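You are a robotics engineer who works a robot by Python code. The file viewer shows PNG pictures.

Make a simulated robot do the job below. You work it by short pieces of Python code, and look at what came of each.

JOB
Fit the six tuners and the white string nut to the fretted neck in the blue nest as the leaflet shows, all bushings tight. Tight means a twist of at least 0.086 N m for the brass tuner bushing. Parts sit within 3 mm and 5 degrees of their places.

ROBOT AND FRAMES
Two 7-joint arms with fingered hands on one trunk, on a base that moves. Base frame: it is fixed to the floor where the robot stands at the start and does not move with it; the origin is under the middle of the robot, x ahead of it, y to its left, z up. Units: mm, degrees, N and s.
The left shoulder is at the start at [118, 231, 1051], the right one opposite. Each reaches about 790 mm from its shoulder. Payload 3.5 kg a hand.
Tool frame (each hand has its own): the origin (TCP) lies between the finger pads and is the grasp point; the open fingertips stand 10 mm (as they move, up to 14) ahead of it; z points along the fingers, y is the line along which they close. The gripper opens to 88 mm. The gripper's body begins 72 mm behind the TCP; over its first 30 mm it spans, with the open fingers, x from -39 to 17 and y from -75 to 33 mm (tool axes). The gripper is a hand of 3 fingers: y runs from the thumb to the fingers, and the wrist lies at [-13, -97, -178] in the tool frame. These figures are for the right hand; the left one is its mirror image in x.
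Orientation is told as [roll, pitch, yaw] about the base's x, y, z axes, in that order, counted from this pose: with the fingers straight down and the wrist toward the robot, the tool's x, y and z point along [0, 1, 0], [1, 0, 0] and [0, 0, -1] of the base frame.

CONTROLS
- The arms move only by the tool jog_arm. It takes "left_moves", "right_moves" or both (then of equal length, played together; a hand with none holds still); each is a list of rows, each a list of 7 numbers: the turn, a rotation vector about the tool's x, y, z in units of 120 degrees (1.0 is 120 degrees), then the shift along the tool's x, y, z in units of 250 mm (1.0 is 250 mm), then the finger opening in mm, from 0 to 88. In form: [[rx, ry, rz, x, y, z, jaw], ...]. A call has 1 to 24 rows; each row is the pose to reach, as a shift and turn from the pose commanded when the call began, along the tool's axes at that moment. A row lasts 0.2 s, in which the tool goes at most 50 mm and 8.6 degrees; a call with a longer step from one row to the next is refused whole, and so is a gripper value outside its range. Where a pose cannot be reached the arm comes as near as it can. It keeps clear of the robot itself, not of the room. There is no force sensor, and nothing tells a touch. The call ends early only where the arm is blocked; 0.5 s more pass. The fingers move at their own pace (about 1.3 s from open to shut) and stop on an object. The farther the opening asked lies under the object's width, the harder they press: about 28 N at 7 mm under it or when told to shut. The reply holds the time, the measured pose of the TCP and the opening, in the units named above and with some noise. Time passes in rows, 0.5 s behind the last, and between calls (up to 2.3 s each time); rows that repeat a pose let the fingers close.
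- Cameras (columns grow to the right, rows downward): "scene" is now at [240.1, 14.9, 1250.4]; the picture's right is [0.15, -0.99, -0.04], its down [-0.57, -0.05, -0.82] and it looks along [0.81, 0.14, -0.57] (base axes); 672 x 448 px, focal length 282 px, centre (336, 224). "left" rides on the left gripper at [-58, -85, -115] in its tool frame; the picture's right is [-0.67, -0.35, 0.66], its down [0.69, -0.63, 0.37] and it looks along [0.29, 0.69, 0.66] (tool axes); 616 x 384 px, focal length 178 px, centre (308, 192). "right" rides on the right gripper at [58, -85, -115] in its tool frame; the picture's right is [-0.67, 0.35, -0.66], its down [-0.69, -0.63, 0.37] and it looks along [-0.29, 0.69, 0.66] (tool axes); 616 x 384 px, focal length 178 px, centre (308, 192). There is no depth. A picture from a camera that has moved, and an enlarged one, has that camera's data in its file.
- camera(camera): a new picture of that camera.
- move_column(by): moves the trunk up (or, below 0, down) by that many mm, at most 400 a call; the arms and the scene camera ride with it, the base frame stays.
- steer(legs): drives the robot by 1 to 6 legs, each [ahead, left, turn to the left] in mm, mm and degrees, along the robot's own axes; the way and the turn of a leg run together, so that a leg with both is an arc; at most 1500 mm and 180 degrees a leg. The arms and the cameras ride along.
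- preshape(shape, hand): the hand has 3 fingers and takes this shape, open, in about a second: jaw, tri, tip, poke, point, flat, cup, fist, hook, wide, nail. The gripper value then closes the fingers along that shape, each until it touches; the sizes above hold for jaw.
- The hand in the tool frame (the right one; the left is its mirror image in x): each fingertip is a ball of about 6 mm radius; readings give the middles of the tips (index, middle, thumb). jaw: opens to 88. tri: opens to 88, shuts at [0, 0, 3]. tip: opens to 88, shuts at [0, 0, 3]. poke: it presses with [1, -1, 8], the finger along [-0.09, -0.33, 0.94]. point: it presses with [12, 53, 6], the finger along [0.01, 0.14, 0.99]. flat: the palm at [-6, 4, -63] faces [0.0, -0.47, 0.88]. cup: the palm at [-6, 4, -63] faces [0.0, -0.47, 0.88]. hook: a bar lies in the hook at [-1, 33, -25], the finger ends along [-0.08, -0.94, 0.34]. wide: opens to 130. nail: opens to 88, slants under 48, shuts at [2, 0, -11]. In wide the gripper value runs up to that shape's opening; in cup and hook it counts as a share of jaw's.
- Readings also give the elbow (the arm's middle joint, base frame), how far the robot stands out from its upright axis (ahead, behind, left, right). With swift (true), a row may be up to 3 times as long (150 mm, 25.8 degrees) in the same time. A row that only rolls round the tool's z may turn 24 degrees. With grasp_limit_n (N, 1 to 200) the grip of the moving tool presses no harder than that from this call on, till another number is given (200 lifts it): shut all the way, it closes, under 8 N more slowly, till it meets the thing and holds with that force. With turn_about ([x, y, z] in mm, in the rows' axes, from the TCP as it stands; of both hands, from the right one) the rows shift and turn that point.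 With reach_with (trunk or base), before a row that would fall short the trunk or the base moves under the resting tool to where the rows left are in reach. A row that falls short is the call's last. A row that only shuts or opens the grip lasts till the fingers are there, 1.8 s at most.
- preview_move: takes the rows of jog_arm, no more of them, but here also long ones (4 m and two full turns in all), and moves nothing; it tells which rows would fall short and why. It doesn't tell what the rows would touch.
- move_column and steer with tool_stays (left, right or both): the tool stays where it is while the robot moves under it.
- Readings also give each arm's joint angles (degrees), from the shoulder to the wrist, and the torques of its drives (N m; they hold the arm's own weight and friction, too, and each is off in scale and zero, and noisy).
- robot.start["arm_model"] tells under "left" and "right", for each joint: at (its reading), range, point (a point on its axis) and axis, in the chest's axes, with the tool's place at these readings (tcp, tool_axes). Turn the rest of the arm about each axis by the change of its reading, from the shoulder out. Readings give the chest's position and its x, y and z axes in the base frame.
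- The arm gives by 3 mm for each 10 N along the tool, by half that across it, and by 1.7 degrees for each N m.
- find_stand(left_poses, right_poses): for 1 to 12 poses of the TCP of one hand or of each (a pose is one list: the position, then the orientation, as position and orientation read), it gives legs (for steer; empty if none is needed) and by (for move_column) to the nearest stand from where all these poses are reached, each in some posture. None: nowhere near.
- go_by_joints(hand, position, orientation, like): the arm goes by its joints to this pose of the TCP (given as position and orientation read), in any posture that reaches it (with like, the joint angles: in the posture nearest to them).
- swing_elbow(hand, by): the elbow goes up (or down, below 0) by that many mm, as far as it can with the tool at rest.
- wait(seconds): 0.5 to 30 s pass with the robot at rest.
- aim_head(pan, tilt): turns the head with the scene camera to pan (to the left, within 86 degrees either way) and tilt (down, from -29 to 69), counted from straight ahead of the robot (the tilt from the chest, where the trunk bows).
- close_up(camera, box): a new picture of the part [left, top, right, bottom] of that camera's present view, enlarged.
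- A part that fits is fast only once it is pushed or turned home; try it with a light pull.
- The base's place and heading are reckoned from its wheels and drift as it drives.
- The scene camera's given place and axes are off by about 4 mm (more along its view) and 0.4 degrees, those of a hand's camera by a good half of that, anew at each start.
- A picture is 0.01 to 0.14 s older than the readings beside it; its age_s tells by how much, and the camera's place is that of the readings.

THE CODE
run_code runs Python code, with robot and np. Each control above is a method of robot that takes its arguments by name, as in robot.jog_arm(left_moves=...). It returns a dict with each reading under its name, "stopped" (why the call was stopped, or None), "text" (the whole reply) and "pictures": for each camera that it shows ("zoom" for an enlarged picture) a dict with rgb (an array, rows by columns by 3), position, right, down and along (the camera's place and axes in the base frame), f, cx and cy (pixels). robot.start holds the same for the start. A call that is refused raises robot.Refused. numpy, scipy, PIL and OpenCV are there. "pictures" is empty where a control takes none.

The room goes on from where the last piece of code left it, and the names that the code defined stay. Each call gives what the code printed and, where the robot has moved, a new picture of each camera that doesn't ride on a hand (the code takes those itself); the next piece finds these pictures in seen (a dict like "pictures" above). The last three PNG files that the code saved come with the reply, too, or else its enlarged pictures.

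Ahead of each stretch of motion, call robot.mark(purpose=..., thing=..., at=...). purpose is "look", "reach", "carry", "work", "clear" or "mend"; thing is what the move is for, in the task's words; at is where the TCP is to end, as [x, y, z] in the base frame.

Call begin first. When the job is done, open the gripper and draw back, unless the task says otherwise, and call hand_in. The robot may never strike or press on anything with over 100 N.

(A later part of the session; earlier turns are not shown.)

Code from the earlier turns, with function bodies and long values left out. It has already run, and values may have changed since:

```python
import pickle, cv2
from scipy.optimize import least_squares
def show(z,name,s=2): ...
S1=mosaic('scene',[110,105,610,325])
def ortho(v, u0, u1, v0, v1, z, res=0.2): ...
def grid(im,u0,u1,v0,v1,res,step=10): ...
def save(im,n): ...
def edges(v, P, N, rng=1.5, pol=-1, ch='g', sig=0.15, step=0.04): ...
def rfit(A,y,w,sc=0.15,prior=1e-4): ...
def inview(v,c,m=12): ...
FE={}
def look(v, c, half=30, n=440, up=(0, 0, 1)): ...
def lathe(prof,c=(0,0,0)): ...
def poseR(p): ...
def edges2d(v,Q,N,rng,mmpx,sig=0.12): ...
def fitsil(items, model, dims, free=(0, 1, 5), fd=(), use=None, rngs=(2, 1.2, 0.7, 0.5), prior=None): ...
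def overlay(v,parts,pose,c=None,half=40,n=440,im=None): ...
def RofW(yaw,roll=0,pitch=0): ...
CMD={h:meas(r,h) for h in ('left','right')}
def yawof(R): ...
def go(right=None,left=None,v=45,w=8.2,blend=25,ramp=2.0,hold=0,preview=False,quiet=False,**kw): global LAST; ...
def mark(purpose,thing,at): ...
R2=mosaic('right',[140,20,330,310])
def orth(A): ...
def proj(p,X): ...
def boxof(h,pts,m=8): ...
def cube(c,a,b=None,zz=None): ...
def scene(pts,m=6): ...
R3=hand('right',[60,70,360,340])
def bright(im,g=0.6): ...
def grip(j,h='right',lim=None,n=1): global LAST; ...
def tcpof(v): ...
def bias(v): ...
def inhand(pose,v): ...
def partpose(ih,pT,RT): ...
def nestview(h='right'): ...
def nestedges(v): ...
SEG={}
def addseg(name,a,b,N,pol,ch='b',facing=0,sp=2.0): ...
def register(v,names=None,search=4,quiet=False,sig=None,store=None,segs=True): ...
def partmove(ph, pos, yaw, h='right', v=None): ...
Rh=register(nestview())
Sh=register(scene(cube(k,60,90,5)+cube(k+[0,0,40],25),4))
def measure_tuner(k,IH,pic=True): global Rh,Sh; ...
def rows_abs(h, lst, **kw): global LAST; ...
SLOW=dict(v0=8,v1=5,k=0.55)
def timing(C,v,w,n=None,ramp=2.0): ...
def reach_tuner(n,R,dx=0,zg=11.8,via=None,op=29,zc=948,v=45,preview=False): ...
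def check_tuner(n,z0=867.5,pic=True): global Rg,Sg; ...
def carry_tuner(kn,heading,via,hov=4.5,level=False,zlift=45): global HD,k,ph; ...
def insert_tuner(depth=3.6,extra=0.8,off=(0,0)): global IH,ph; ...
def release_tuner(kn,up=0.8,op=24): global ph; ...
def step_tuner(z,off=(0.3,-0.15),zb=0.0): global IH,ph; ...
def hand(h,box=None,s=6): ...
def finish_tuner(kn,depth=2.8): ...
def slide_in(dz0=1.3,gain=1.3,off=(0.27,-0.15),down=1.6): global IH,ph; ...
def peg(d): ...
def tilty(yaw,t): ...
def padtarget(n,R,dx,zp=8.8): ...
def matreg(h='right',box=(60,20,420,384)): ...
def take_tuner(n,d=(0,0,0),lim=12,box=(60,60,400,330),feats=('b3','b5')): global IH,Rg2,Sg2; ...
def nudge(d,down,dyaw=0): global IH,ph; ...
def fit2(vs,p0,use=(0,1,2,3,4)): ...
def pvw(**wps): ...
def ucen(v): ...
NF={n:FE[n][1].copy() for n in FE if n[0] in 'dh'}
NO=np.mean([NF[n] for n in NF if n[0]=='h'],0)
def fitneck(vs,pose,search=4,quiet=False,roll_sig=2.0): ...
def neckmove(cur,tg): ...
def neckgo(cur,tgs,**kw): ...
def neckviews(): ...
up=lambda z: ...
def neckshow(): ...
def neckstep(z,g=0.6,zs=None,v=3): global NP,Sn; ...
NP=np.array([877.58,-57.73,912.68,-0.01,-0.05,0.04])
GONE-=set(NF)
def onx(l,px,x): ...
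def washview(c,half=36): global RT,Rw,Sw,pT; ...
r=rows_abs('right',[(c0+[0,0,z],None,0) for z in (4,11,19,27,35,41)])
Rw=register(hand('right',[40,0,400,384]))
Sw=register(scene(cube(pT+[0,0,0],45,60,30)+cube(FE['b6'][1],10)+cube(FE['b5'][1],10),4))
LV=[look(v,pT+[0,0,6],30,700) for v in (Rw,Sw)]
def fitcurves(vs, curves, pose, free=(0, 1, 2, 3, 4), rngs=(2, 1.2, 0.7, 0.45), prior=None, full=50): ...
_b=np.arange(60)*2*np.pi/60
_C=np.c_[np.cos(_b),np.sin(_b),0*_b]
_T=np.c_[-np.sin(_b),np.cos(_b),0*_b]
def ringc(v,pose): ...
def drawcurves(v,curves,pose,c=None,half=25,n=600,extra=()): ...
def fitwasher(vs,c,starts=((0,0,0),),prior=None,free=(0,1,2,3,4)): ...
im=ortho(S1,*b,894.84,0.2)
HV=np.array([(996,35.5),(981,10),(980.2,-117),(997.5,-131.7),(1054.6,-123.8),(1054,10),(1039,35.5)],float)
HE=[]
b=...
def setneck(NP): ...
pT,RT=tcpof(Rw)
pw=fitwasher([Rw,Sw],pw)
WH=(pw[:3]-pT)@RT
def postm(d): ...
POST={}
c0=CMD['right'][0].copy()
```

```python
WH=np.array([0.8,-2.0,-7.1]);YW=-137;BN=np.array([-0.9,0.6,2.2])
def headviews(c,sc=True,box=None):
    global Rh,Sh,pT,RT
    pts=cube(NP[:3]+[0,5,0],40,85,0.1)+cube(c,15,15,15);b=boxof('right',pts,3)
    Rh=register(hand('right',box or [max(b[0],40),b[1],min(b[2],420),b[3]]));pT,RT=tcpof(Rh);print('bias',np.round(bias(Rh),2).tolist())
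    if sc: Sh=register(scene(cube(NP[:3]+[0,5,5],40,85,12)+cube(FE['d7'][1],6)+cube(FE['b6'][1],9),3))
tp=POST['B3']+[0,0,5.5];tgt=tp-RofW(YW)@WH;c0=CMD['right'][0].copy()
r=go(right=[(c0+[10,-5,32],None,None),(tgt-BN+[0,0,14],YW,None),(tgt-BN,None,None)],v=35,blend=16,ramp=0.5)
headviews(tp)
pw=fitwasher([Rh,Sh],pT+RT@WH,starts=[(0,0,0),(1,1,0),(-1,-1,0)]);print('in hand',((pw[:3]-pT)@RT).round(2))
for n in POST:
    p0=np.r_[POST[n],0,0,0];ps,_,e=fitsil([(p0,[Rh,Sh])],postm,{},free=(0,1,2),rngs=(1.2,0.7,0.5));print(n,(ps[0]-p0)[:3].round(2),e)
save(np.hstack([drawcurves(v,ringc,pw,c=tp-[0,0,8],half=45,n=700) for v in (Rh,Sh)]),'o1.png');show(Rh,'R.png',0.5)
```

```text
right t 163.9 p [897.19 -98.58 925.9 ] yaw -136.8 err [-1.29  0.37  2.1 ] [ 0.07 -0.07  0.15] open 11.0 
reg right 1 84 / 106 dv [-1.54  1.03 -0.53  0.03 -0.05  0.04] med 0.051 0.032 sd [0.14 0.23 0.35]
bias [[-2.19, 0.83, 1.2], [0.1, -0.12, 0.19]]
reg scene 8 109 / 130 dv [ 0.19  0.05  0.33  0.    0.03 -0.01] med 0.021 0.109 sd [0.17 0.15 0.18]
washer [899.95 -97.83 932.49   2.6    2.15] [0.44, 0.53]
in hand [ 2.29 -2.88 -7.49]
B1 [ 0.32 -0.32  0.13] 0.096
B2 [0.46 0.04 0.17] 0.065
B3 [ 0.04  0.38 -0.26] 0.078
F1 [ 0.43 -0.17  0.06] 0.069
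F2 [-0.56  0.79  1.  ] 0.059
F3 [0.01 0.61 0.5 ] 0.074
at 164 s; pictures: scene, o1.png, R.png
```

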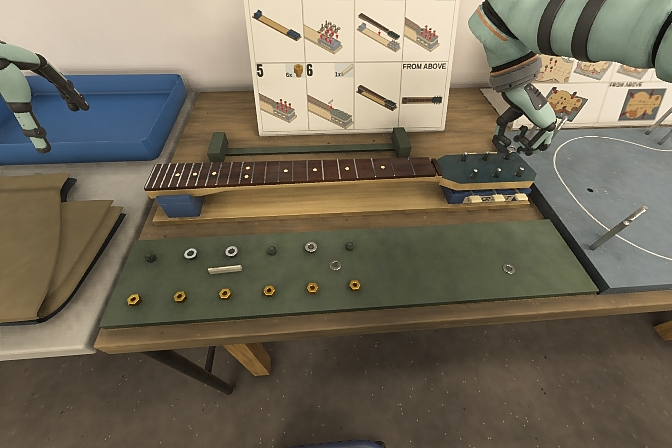

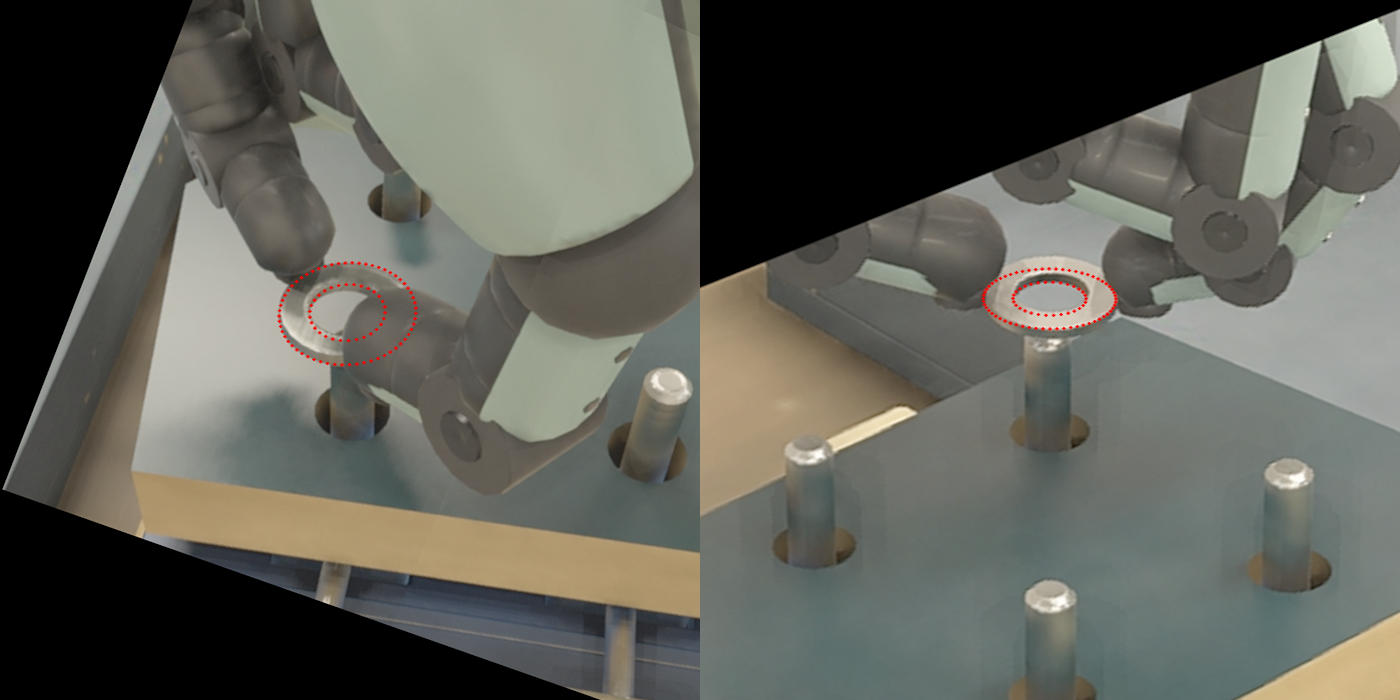

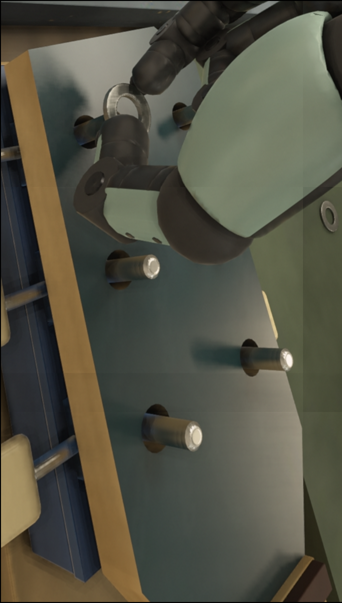

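```python
import inspect
c=np.array([899.95,-97.83,932.5])
headviews(c)
LV=[look(v,c+[0,0,-5],30,700) for v in (Rh,Sh)]
save(np.hstack([bright(l['rgb'],0.6) for l in LV]),'o.png')
print(pT, POST)
```

```text
reg right 1 83 / 104 dv [-1.53  1.03 -0.53  0.03 -0.04  0.04] med 0.044 0.035 sd [0.15 0.23 0.35]
bias [[-2.19, 0.83, 1.2], [0.1, -0.12, 0.19]]
reg scene 8 111 / 131 dv [ 0.23  0.05  0.36  0.    0.04 -0.01] med 0.017 0.112 sd [0.17 0.15 0.18]
[896.29291786 -98.11604716 925.00188955] {'B1': array([899.38220879, -17.67399592, 927.6       ]), 'B2': array([899.47779256, -57.60805719, 927.6       ]), 'B3': array([899.59327936, -97.56771323, 927.6       ]), 'F1': array([855.57245526, -17.88869737, 927.6       ]), 'F2': array([855.67511774, -57.84943264, 927.6       ]), 'F3': array([855.77914629, -97.79210364, 927.6       ])}
at 164 s; pictures: o.png
```

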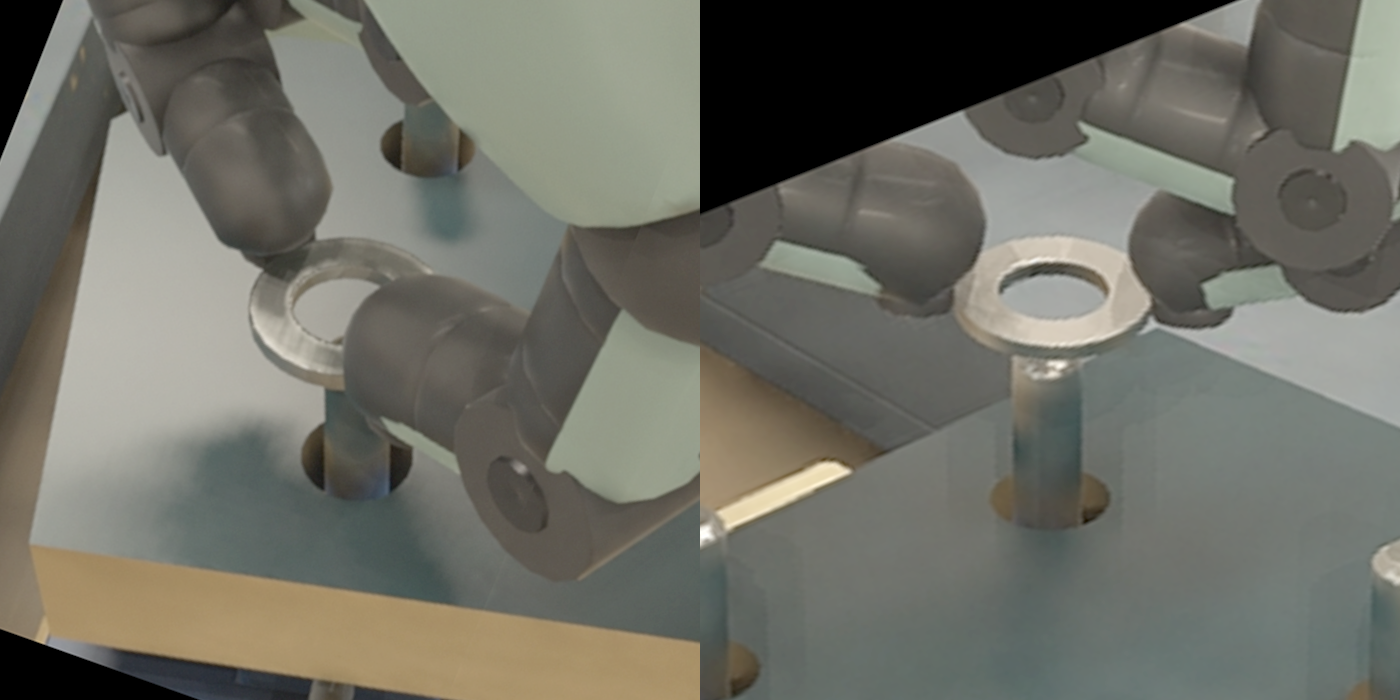

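```python
p=CMD['right'][0].copy();p[2]=907.2
mark('carry','washer',p)
go(right=[(p,None,0)],v=7,ramp=0.5)
c=np.array([899.9,-97.8,916.0])
headviews(c)
pw=fitwasher([Rh,Sh],c,starts=((0,0,0),(0,0,1),(0,0,-1),(1,0,0),(-1,0,0),(0,1,0),(0,-1,0)))
save(np.hstack([drawcurves(v,ringc,pw,half=22,n=700) for v in (Rh,Sh)]),'o.png')
print(pT)
```

```text
right t 165.0 p [897.72 -99.19 908.1 ] yaw -136.8 err [-0.77 -0.24  0.9 ] [ 0.07 -0.07  0.15] open 11.0 
reg right 2 82 / 105 dv [-1.46  0.97 -0.27 -0.04 -0.02  0.17] med 0.036 0.049 sd [0.15 0.13 0.33]
bias [[-2.23, 0.42, 0.83], [0.03, -0.1, 0.32]]
reg scene 9 115 / 128 dv [ 0.71 -0.1   0.21  0.01  0.06 -0.01] med 0.015 0.119 sd [0.16 0.14 0.17]
washer [899.89 -98.35 916.14  -1.46  -3.73] [0.5, 0.68]
[896.25600195 -98.5236041  908.03097748]
at 165 s; pictures: scene, o.png
```

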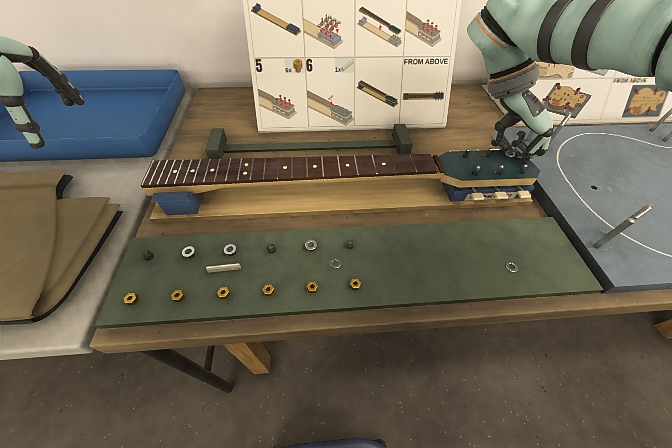

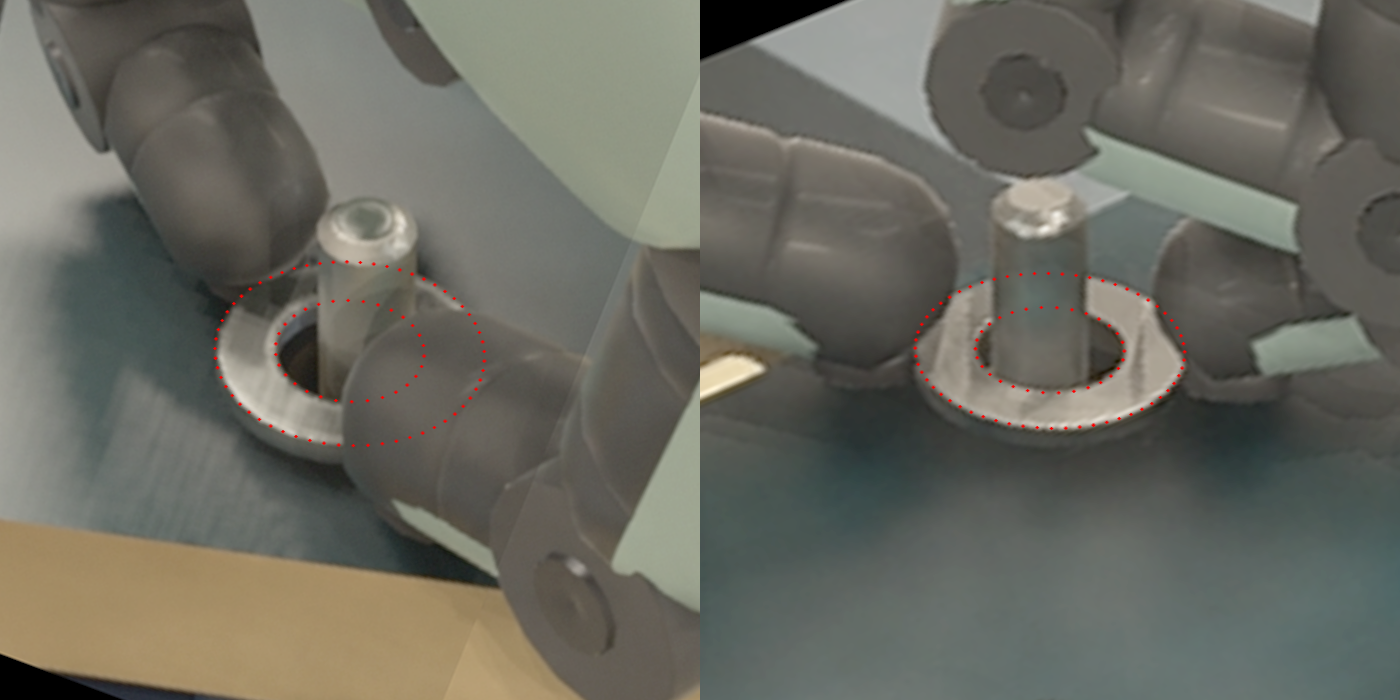

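```python
def postfit(vs,name,quiet=False):
    p0=np.r_[POST[name],0,0,0]
    pm=lambda d:[lathe([(3.0,-9),(3.0,-1.2),(1.8,0)])]
    ps,d,e=fitsil([(p0,vs)],pm,{},free=(0,1,2),rngs=(1.5,1.0,0.6,0.4))
    if not quiet: print('post',name,ps[0][:3].round(2),e)
    return ps[0]
pp=postfit([Rh,Sh],'B3')
ims=[]
for v in (Rh,Sh):
    im=drawcurves(v,ringc,pw,c=pw[:3]+[0,0,4],half=16,n=700)
    ims.append(overlay(v,postm({}),pp,c=pw[:3]+[0,0,4],half=16,n=700))
save(np.hstack(ims),'o.png')
```

```text
post B3 [899.91 -97.38 927.82] 0.073
at 165 s; pictures: o.png
```

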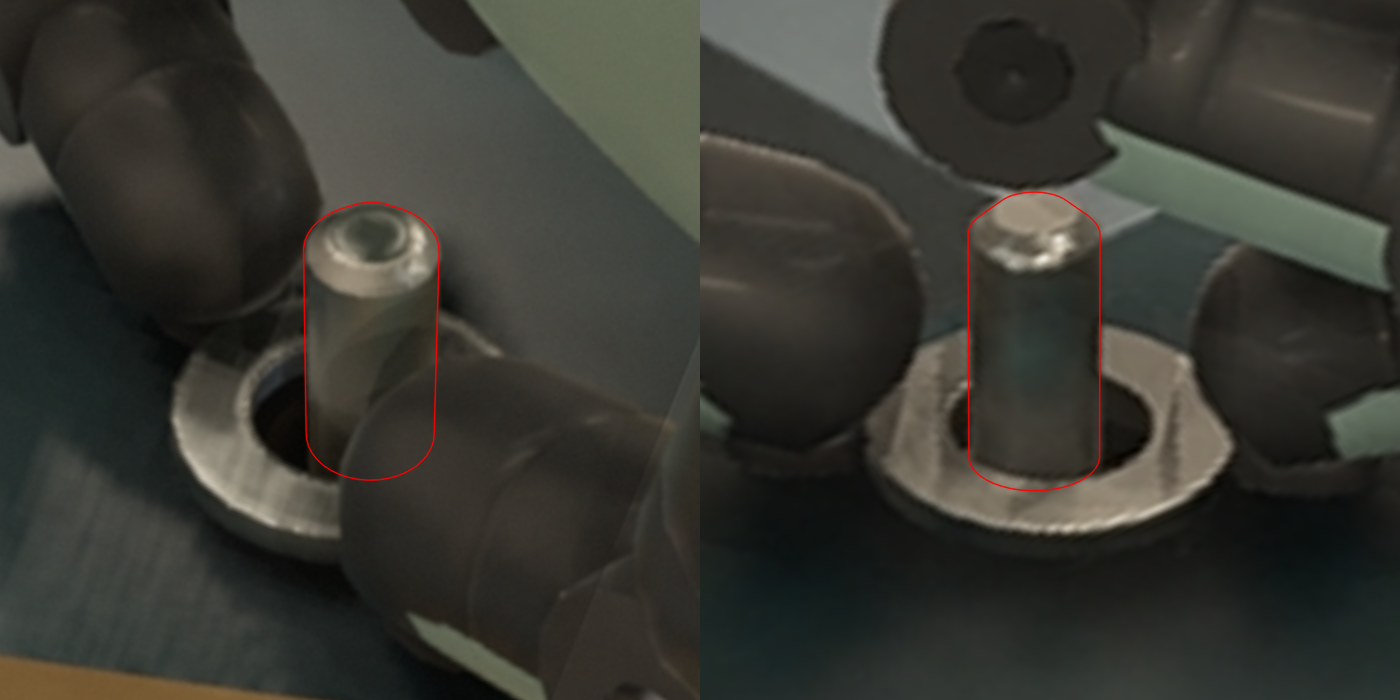

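```python
def wcheck(name,c=None,sc=True,starts=((0,0,0),(0.8,0,0),(-0.8,0,0),(0,0.8,0),(0,-0.8,0),(0,0,0.8),(0,0,-0.8)),free=(0,1,2,3,4),half=16):
    global pw,pp
    c=np.r_[POST[name][:2],915.3] if c is None else c
    headviews(c);pp=postfit([Rh,Sh],name)
    pw=fitwasher([Rh,Sh],c,starts=starts,free=free)
    print('offset',(pw[:2]-pp[:2]).round(2),'tcp',pT.round(2),'inhand',(RT.T@(pw[:3]-pT)).round(2))
    save(np.hstack([drawcurves(v,ringc,pw,c=pw[:3]+[0,0,4],half=half,n=600) for v in (Rh,Sh)]),'o.png')
p=CMD['right'][0]+[0,0.7,-0.7]
rows_abs('right',[(p,None,0)])
wcheck('B3',np.r_[899.9,-97.6,915.5])
```

```text
right t 165.4 p [898.07 -98.92 907.8 ] yaw -136.8 err [-0.41 -0.67  1.3 ] [ 0.14 -0.    0.15] open 11.0 
reg right 1 98 / 108 dv [-2.16  0.23 -0.58  0.   -0.03  0.05] med 0.003 0.028 sd [0.14 0.28 0.31]
bias [[-2.46, -0.38, 0.84], [0.14, -0.03, 0.2]]
reg scene 9 115 / 128 dv [ 0.18  0.05  0.5   0.01  0.05 -0.01] med 0.019 0.115 sd [0.17 0.15 0.17]
post B3 [900.05 -97.62 927.18] 0.074
washer [899.72 -98.42 915.52  -1.64  -3.44] [0.52, 0.69]
offset [-0.33 -0.8 ] tcp [896.02 -98.62 907.34] inhand [ 2.37 -2.85 -8.17]
at 165 s; pictures: scene, o.png
```

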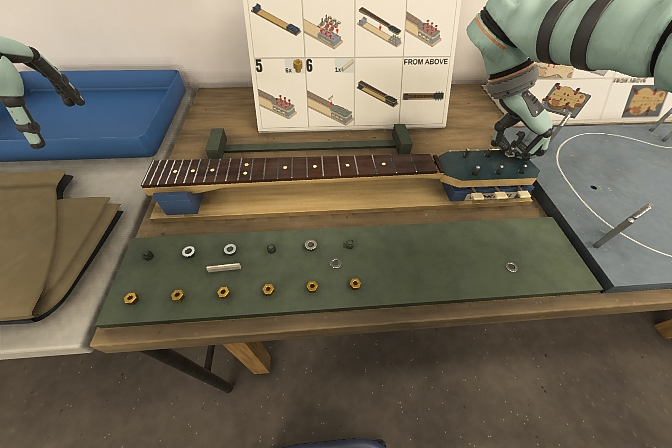

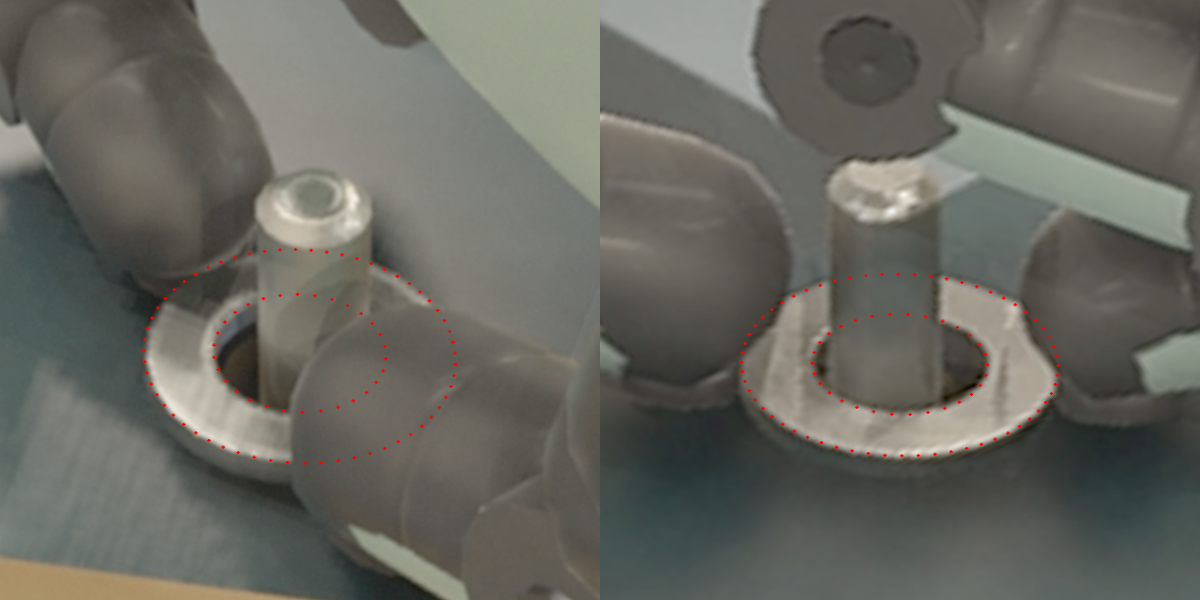

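```python
p=CMD['right'][0]+[0.3,0.7,0.0]
rows_abs('right',[(p,None,0)])
wcheck('B3',np.r_[899.9,-97.7,915.5])
```

```text
right t 165.9 p [896.89 -97.51 908.7 ] yaw -136.8 err [-1.9   0.03  2.2 ] [ 0.07 -0.07  0.15] open 11.0 
reg right 1 84 / 97 dv [-1.65  0.27 -0.81  0.03 -0.02  0.07] med 0.001 0.035 sd [0.15 0.31 0.33]
bias [[-2.09, -0.09, 0.92], [0.1, -0.09, 0.22]]
reg scene 8 112 / 128 dv [ 0.2  -0.01  0.36  0.01  0.04 -0.01] med 0.023 0.116 sd [0.17 0.15 0.18]
post B3 [900.05 -97.59 927.32] 0.078
washer [900.22 -97.39 915.38  -1.82  -3.25] [0.51, 0.72]
offset [0.18 0.2 ] tcp [896.7  -97.64 907.42] inhand [ 2.23 -2.76 -7.95]
at 166 s; pictures: scene, o.png
```

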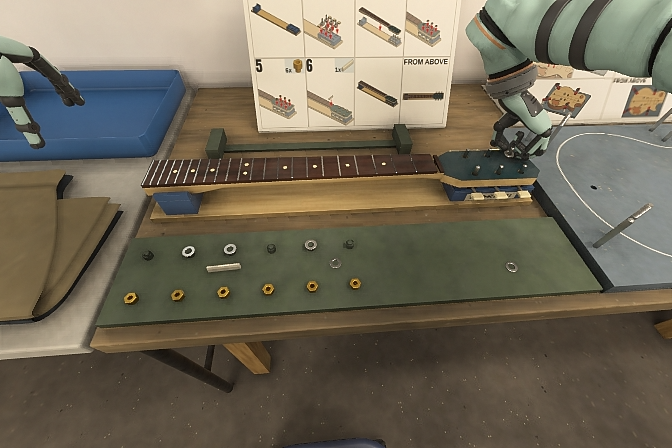

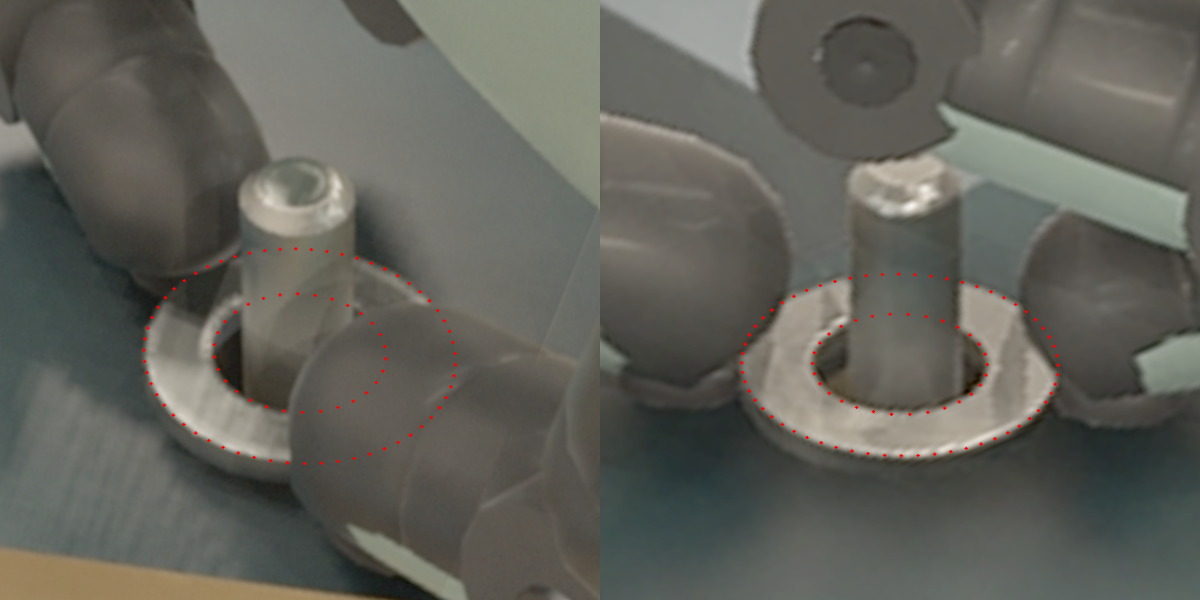

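```python
mark('clear','washer',CMD['right'][0]+[0,0,35])
grip(24)
wcheck('B3',np.r_[899.9,-97.5,914.2],free=(0,1,2))
```

```text
right t 167.1 p [896.87 -97.42 908.8 ] yaw -136.8 err [-1.91  0.13  2.3 ] [ 0.07 -0.07  0.15] open 23.6 
[[1.6, 18.3, -10.5], [-7.1, -3.1, -40.4], [1.6, -19.3, -10.7]]
reg right 1 89 / 96 dv [-1.63  0.26 -0.96  0.02 -0.01  0.07] med 0.002 0.036 sd [0.15 0.3  0.31]
bias [[-2.15, -0.04, 0.9], [0.09, -0.08, 0.22]]
reg scene 9 112 / 123 dv [ 0.25  0.02  0.39  0.01  0.06 -0.01] med 0.024 0.115 sd [0.17 0.15 0.17]
post B3 [900.01 -97.58 925.72] 0.072
washer [900.44 -97.46 914.33   0.     0.  ] [0.62, 0.88]
offset [0.44 0.12] tcp [896.64 -97.59 907.4 ] inhand [ 2.51 -2.88 -6.93]
at 167 s; pictures: scene, o.png
```

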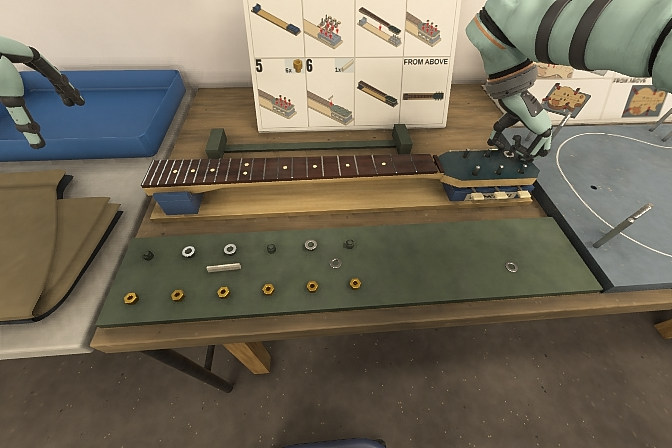

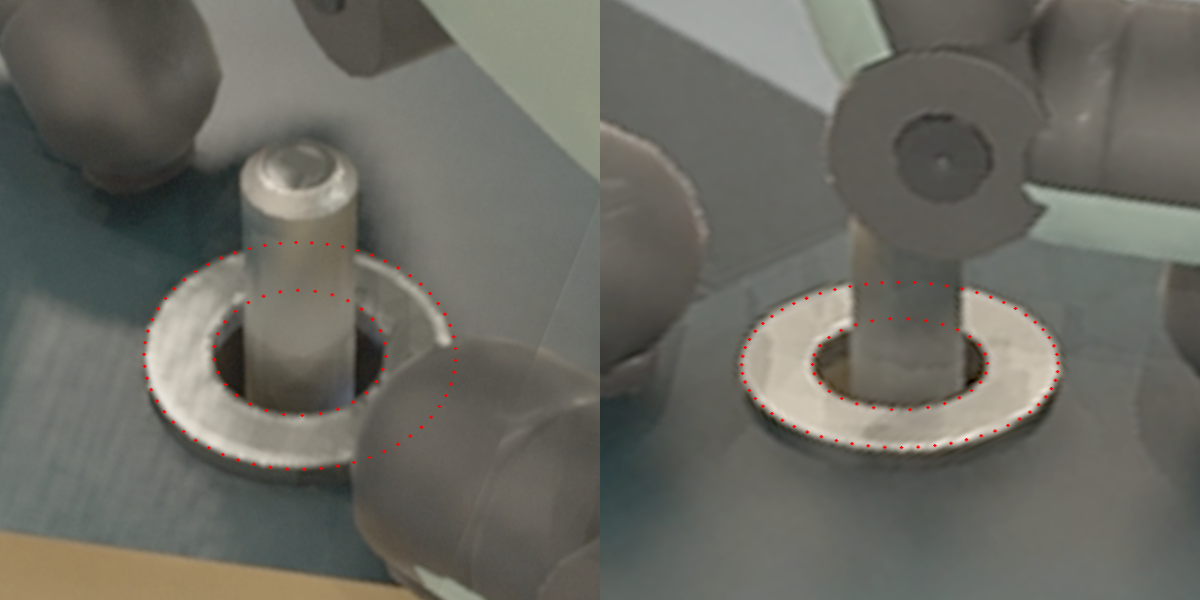

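```python
GONE.add('hB3');WOFF={'B3':(pw[:2]-pp[:2]).copy()}
print(FE['wf3'],FE['wf1'],FE['w5'],FE['w3'],FE['w2'])
p0=CMD['right'][0].copy()
wc=np.array(FE['wf3'][1],float);Rg=RofW(-80);INW=np.array([1.7,-1.0,0])
tgt=wc-Rg@INW;tgt[2]=868.0
tc=tgt-np.array([-1,0.5,1.5])
wps=[(p0+[0,0,38],None,27),(np.array([800,-65,945.]),-105,27),(tc+[0,0,28],-80,27),(tc,-80,27)]
print(pvw(right=wps))
mark('reach','washer',tc)
go(right=wps,v=40,blend=20,ramp=0.5)
LV=washview(wc)
```

```text
('wash', array([705.93049943, -33.73986007, 869.022936  ])) ('wash', array([728.81748332, 220.70973848, 869.022936  ])) ('wash', array([757.04632914, 254.98007077, 877.0683327 ])) ('wash', array([756.79593062, 370.89848415, 877.0683327 ])) ('wash', array([756.65741837, 428.8601618 , 877.0683327 ]))
(12, 'every row is in reach')
right t 170.4 p [702.75 -35.55 866.7 ] yaw -80.2 err [-2.68 -0.03  0.2 ] [-0.05  0.3  -0.25] open 25.3 
reg right 1 63 / 67 dv [ 0.15  0.37  1.54 -0.05 -0.01  0.02] med 0.002 0.007 sd [0.22 0.13 0.11]
tcp [704.37 -34.91 868.22] bias [-1.06  0.61  1.72]
reg scene 4 0 / 0 dv [-0.02 -0.05  0.11  0.01  0.   -0.01] med 0.008 0.000 sd [0.27 0.31 0.3 ]
at 170 s; pictures: scene, o2.png
```

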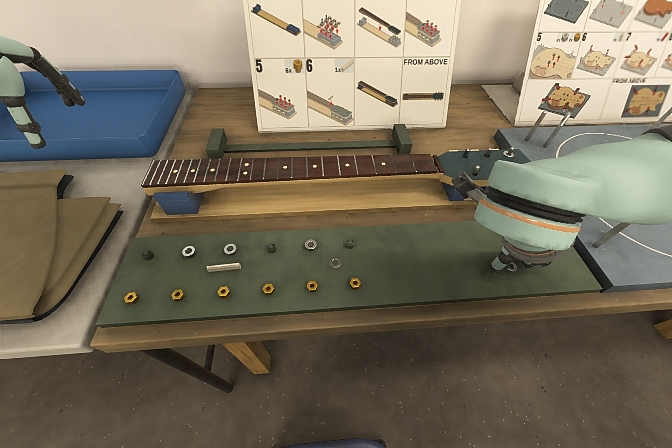

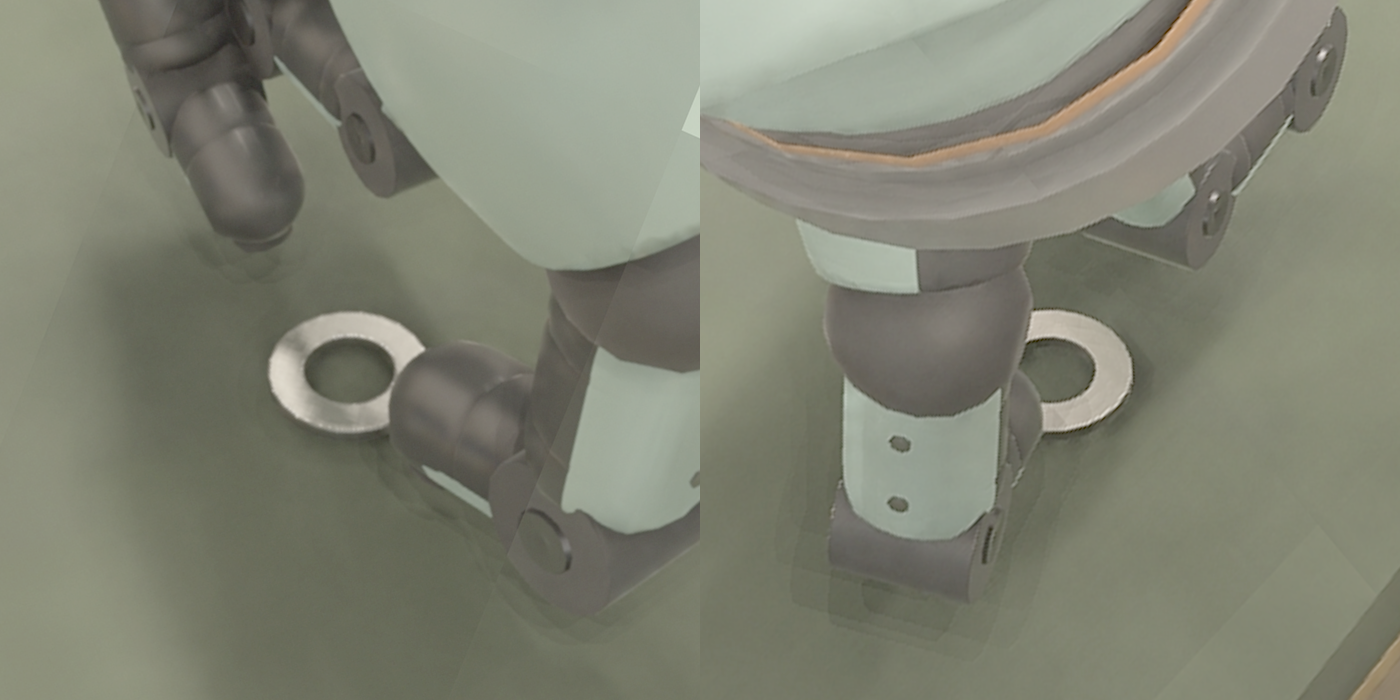

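```python
p=CMD['right'][0].copy();p[2]=859.6
mark('reach','washer',p)
rows_abs('right',[(p+[0,0,2.5],None,27),(p,None,27)])
grip(0,lim=5)
GONE.add('wf3')
LV=washview(wc,half=25)
```

```text
right t 171.2 p [701.97 -35.19 862.4 ] yaw -80.2 err [-3.46  0.33  2.8 ] [-0.13  0.18 -0.25] open 25.9 
right t 172.1 p [702.05 -35.07 862.4 ] yaw -80.2 err [-3.38  0.45  2.8 ] [-0.03  0.2  -0.25] open 12.7 
[[2.2, 10.1, -9.8], [-7.1, -3.1, -40.4], [2.4, -14.2, -10.7]]
reg right 0 53 / 53 dv [ 0.38  0.03  0.46 -0.07 -0.01  0.05] med 0.000 0.011 sd [0.53 0.81 0.39]
tcp [703.43 -34.88 862.27] bias [-2.    0.64  2.67]
reg scene 4 0 / 0 dv [-0.05 -0.03  0.08  0.01  0.   -0.01] med 0.008 0.000 sd [0.27 0.31 0.3 ]
at 172 s; pictures: scene, o2.png
```

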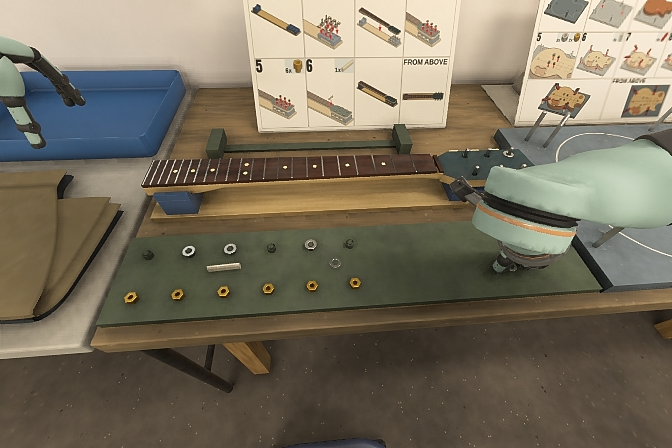

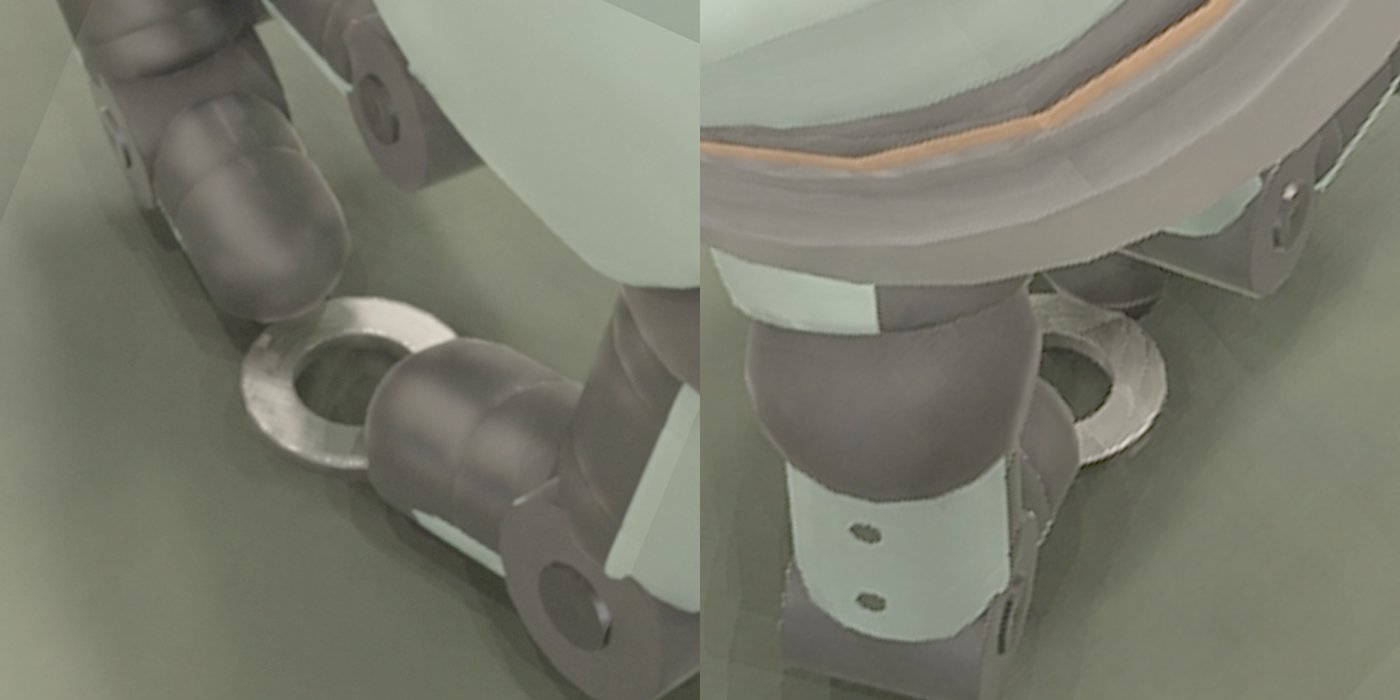

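```python
BH=np.array([-2.0,0.3,1.0]);INH=np.array([2.3,-2.5,-7.7])
def carrywasher(name,via=None,yaw=-137):
    p0=CMD['right'][0].copy();y0=yawof(CMD['right'][1]);Rg=RofW(yaw)
    tc=np.r_[POST[name][:2]+[0.4,0],933.0]-Rg@INH-BH
    mark('carry','washer',tc-[0,0,17.5])
    rows=[(p0+[0,0,8],None,0),(p0+[0,0,16],None,0)]
    wps=[(p0+[0,0,45],None,0)]+(via or [])+[(tc+[0,0,18],yaw,0),(tc,yaw,0)]
    return wps,tc
wps,tc=carrywasher('B2',via=[(np.array([790,-48,945.]),-108,0)])
print(pvw(right=wps))
```

```text
(12, 'every row is in reach')
at 172 s; pictures: scene
```

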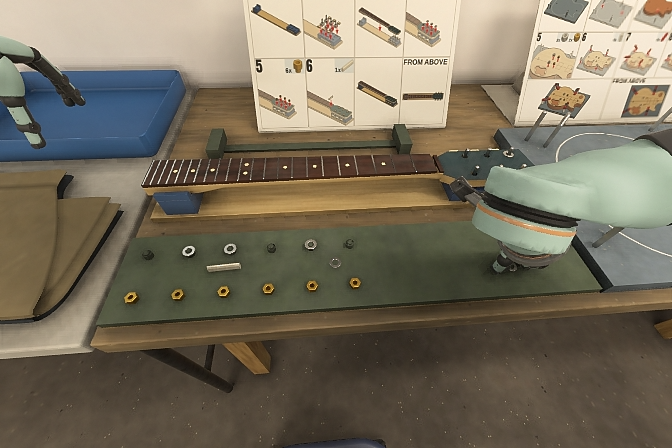

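```python
print(SLOW);S0=dict(SLOW);SLOW['v0']=5
go(right=wps,v=32,blend=20,ramp=0.5)
SLOW.update(S0)
def hovercheck(name):
    c=np.r_[POST[name][:2]+[0.4,0],933.0]
    global pw,pp
    headviews(c);pp=postfit([Rh,Sh],name)
    c=pT+RT@INH
    pw=fitwasher([Rh,Sh],c,starts=((0,0,0),(1.2,0,0),(-1.2,0,0),(0,1.2,0),(0,-1.2,0),(0,0,1),(0,0,-1)))
    print('offset',(pw[:2]-pp[:2]).round(2),'tcp',pT.round(2),'inhand',(RT.T@(pw[:3]-pT)).round(2))
    save(np.hstack([drawcurves(v,ringc,pw,c=pw[:3]+[0,0,-4],half=22,n=600) for v in (Rh,Sh)]),'o.png')
hovercheck('B2')
```

```text
{'v0': 8, 'v1': 5, 'k': 0.55}
right t 175.6 p [896.03 -57.46 927.3 ] yaw -137.1 err [-2.45  0.47  3.  ] [-0.07  0.07 -0.05] open 10.1 
reg right 0 94 / 116 dv [-0.69  0.45  0.22  0.06  0.    0.07] med 0.000 0.031 sd [0.21 0.28 0.24]
bias [[-2.03, 0.59, 2.52], [-0.01, 0.07, 0.02]]
reg scene 7 112 / 124 dv [ 0.45  0.01  0.63  0.    0.09 -0.01] med 0.026 0.096 sd [0.2  0.16 0.24]
post B2 [899.69 -57.42 927.66] 0.063
washer [900.54 -57.93 934.47   0.74   0.72] [0.45, 0.78]
offset [ 0.86 -0.51] tcp [896.45 -57.34 926.82] inhand [ 3.22 -2.59 -7.65]
at 176 s; pictures: scene, o.png
```

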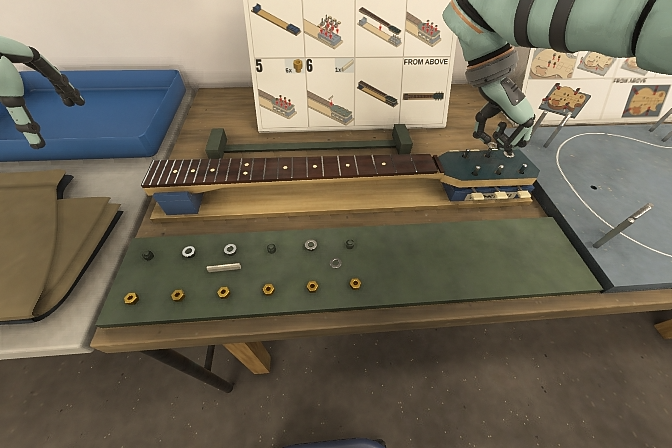

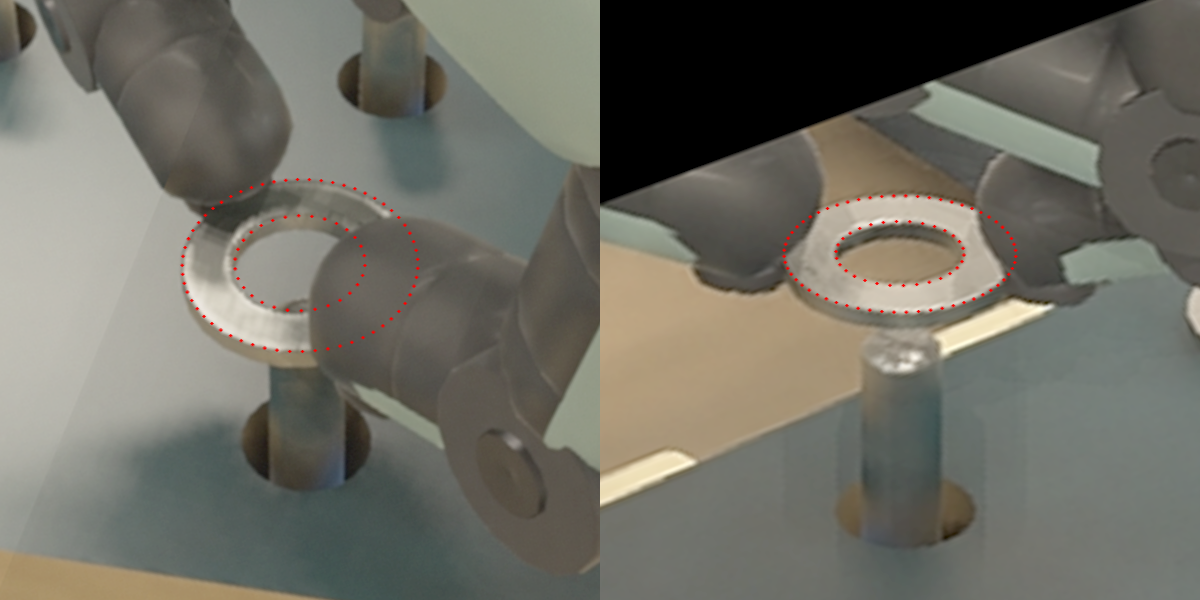

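```python
def lowerwasher(name,ztrue=907.9):
    d=np.r_[pp[:2]-pw[:2],0];p0=CMD['right'][0].copy();p=p0+d;p[2]=p0[2]+ztrue-pT[2]
    mark('carry','washer',p)
    L=p0[2]-p[2]
    rows_abs('right',[(p0+d+[0,0,-3],None,0),(p0+d+[0,0,-9],None,0),(p0+d+[0,0,-(L-3.5)],None,0),(p,None,0)])
    wcheck(name,np.r_[pp[:2],915.6])
lowerwasher('B2')
```

```text
right t 176.8 p [895.18 -56.71 907.4 ] yaw -137.2 err [-2.45  0.71  2.02] [-0.14  0.01 -0.15] open 10.2 
reg right 0 80 / 98 dv [-1.54  0.04 -0.25 -0.02  0.   -0.02] med 0.000 0.034 sd [0.2  0.26 0.24]
bias [[-2.64, 0.86, 1.36], [-0.16, 0.01, -0.17]]
reg scene 7 92 / 107 dv [ 0.35 -0.02  0.56  0.    0.08  0.  ] med 0.029 0.082 sd [0.19 0.16 0.26]
post B2 [899.86 -57.45 927.66] 0.08
washer [899.13 -57.2  914.44  -0.39  -0.74] [0.47, 0.64]
offset [-0.74  0.25] tcp [894.99 -56.56 906.74] inhand [ 3.3  -2.58 -7.7 ]
at 177 s; pictures: scene, o.png
```

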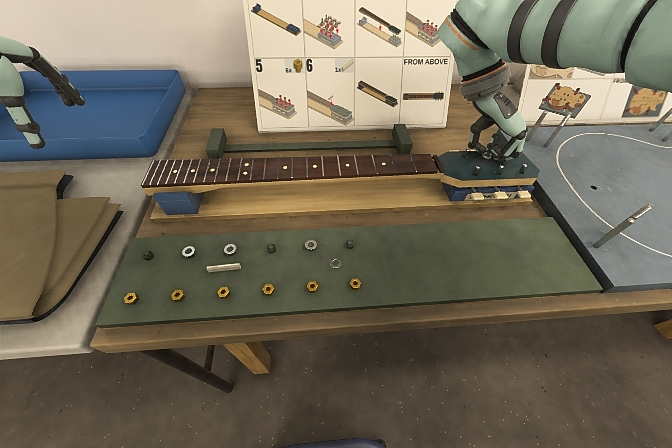

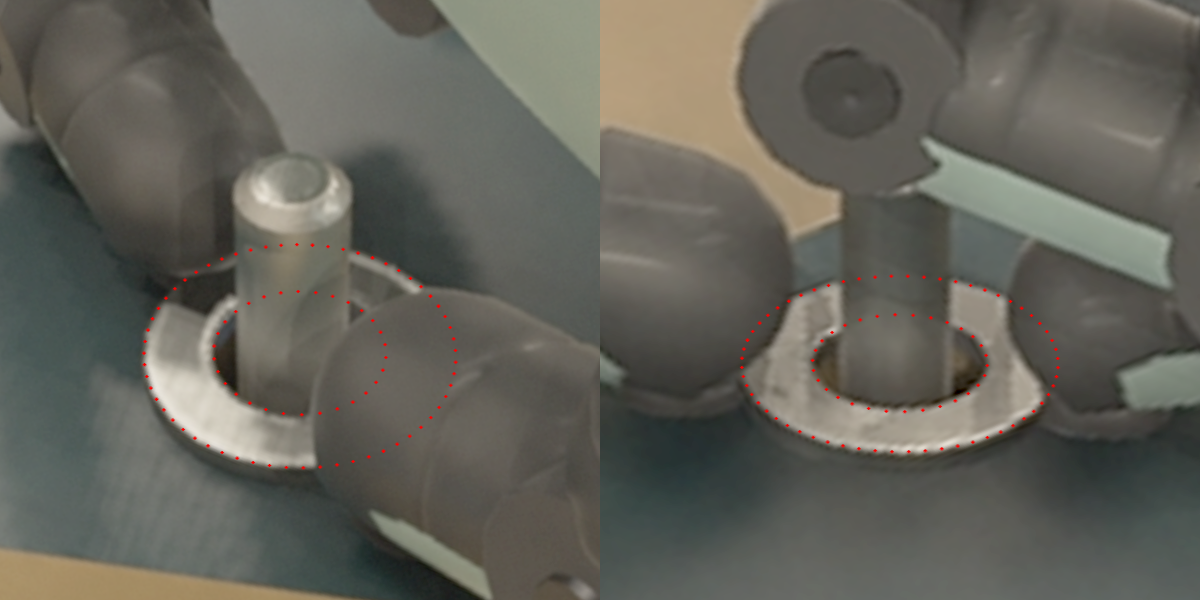

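```python
p=CMD['right'][0]+[0.55,-0.2,0.2]
rows_abs('right',[(p,None,0)])
wcheck('B2',np.r_[899.7,-57.4,914.5])
```

```text
right t 177.2 p [895.63 -56.93 907.4 ] yaw -137.2 err [-2.55  0.69  1.82] [-0.07  0.07 -0.15] open 10.2 
reg right 0 78 / 98 dv [-1.46 -0.02 -0.24 -0.02  0.01 -0.03] med 0.000 0.031 sd [0.21 0.27 0.25]
bias [[-2.73, 0.85, 1.22], [-0.09, 0.08, -0.18]]
reg scene 6 86 / 107 dv [ 0.33  0.02  0.52 -0.01  0.07  0.  ] med 0.028 0.071 sd [0.19 0.17 0.26]
post B2 [899.89 -57.48 927.52] 0.079
washer [899.49 -57.43 914.38  -0.43  -0.7 ] [0.49, 0.66]
offset [-0.39  0.06] tcp [895.45 -56.77 906.8 ] inhand [ 3.23 -2.51 -7.58]
at 177 s; pictures: scene, o.png
```

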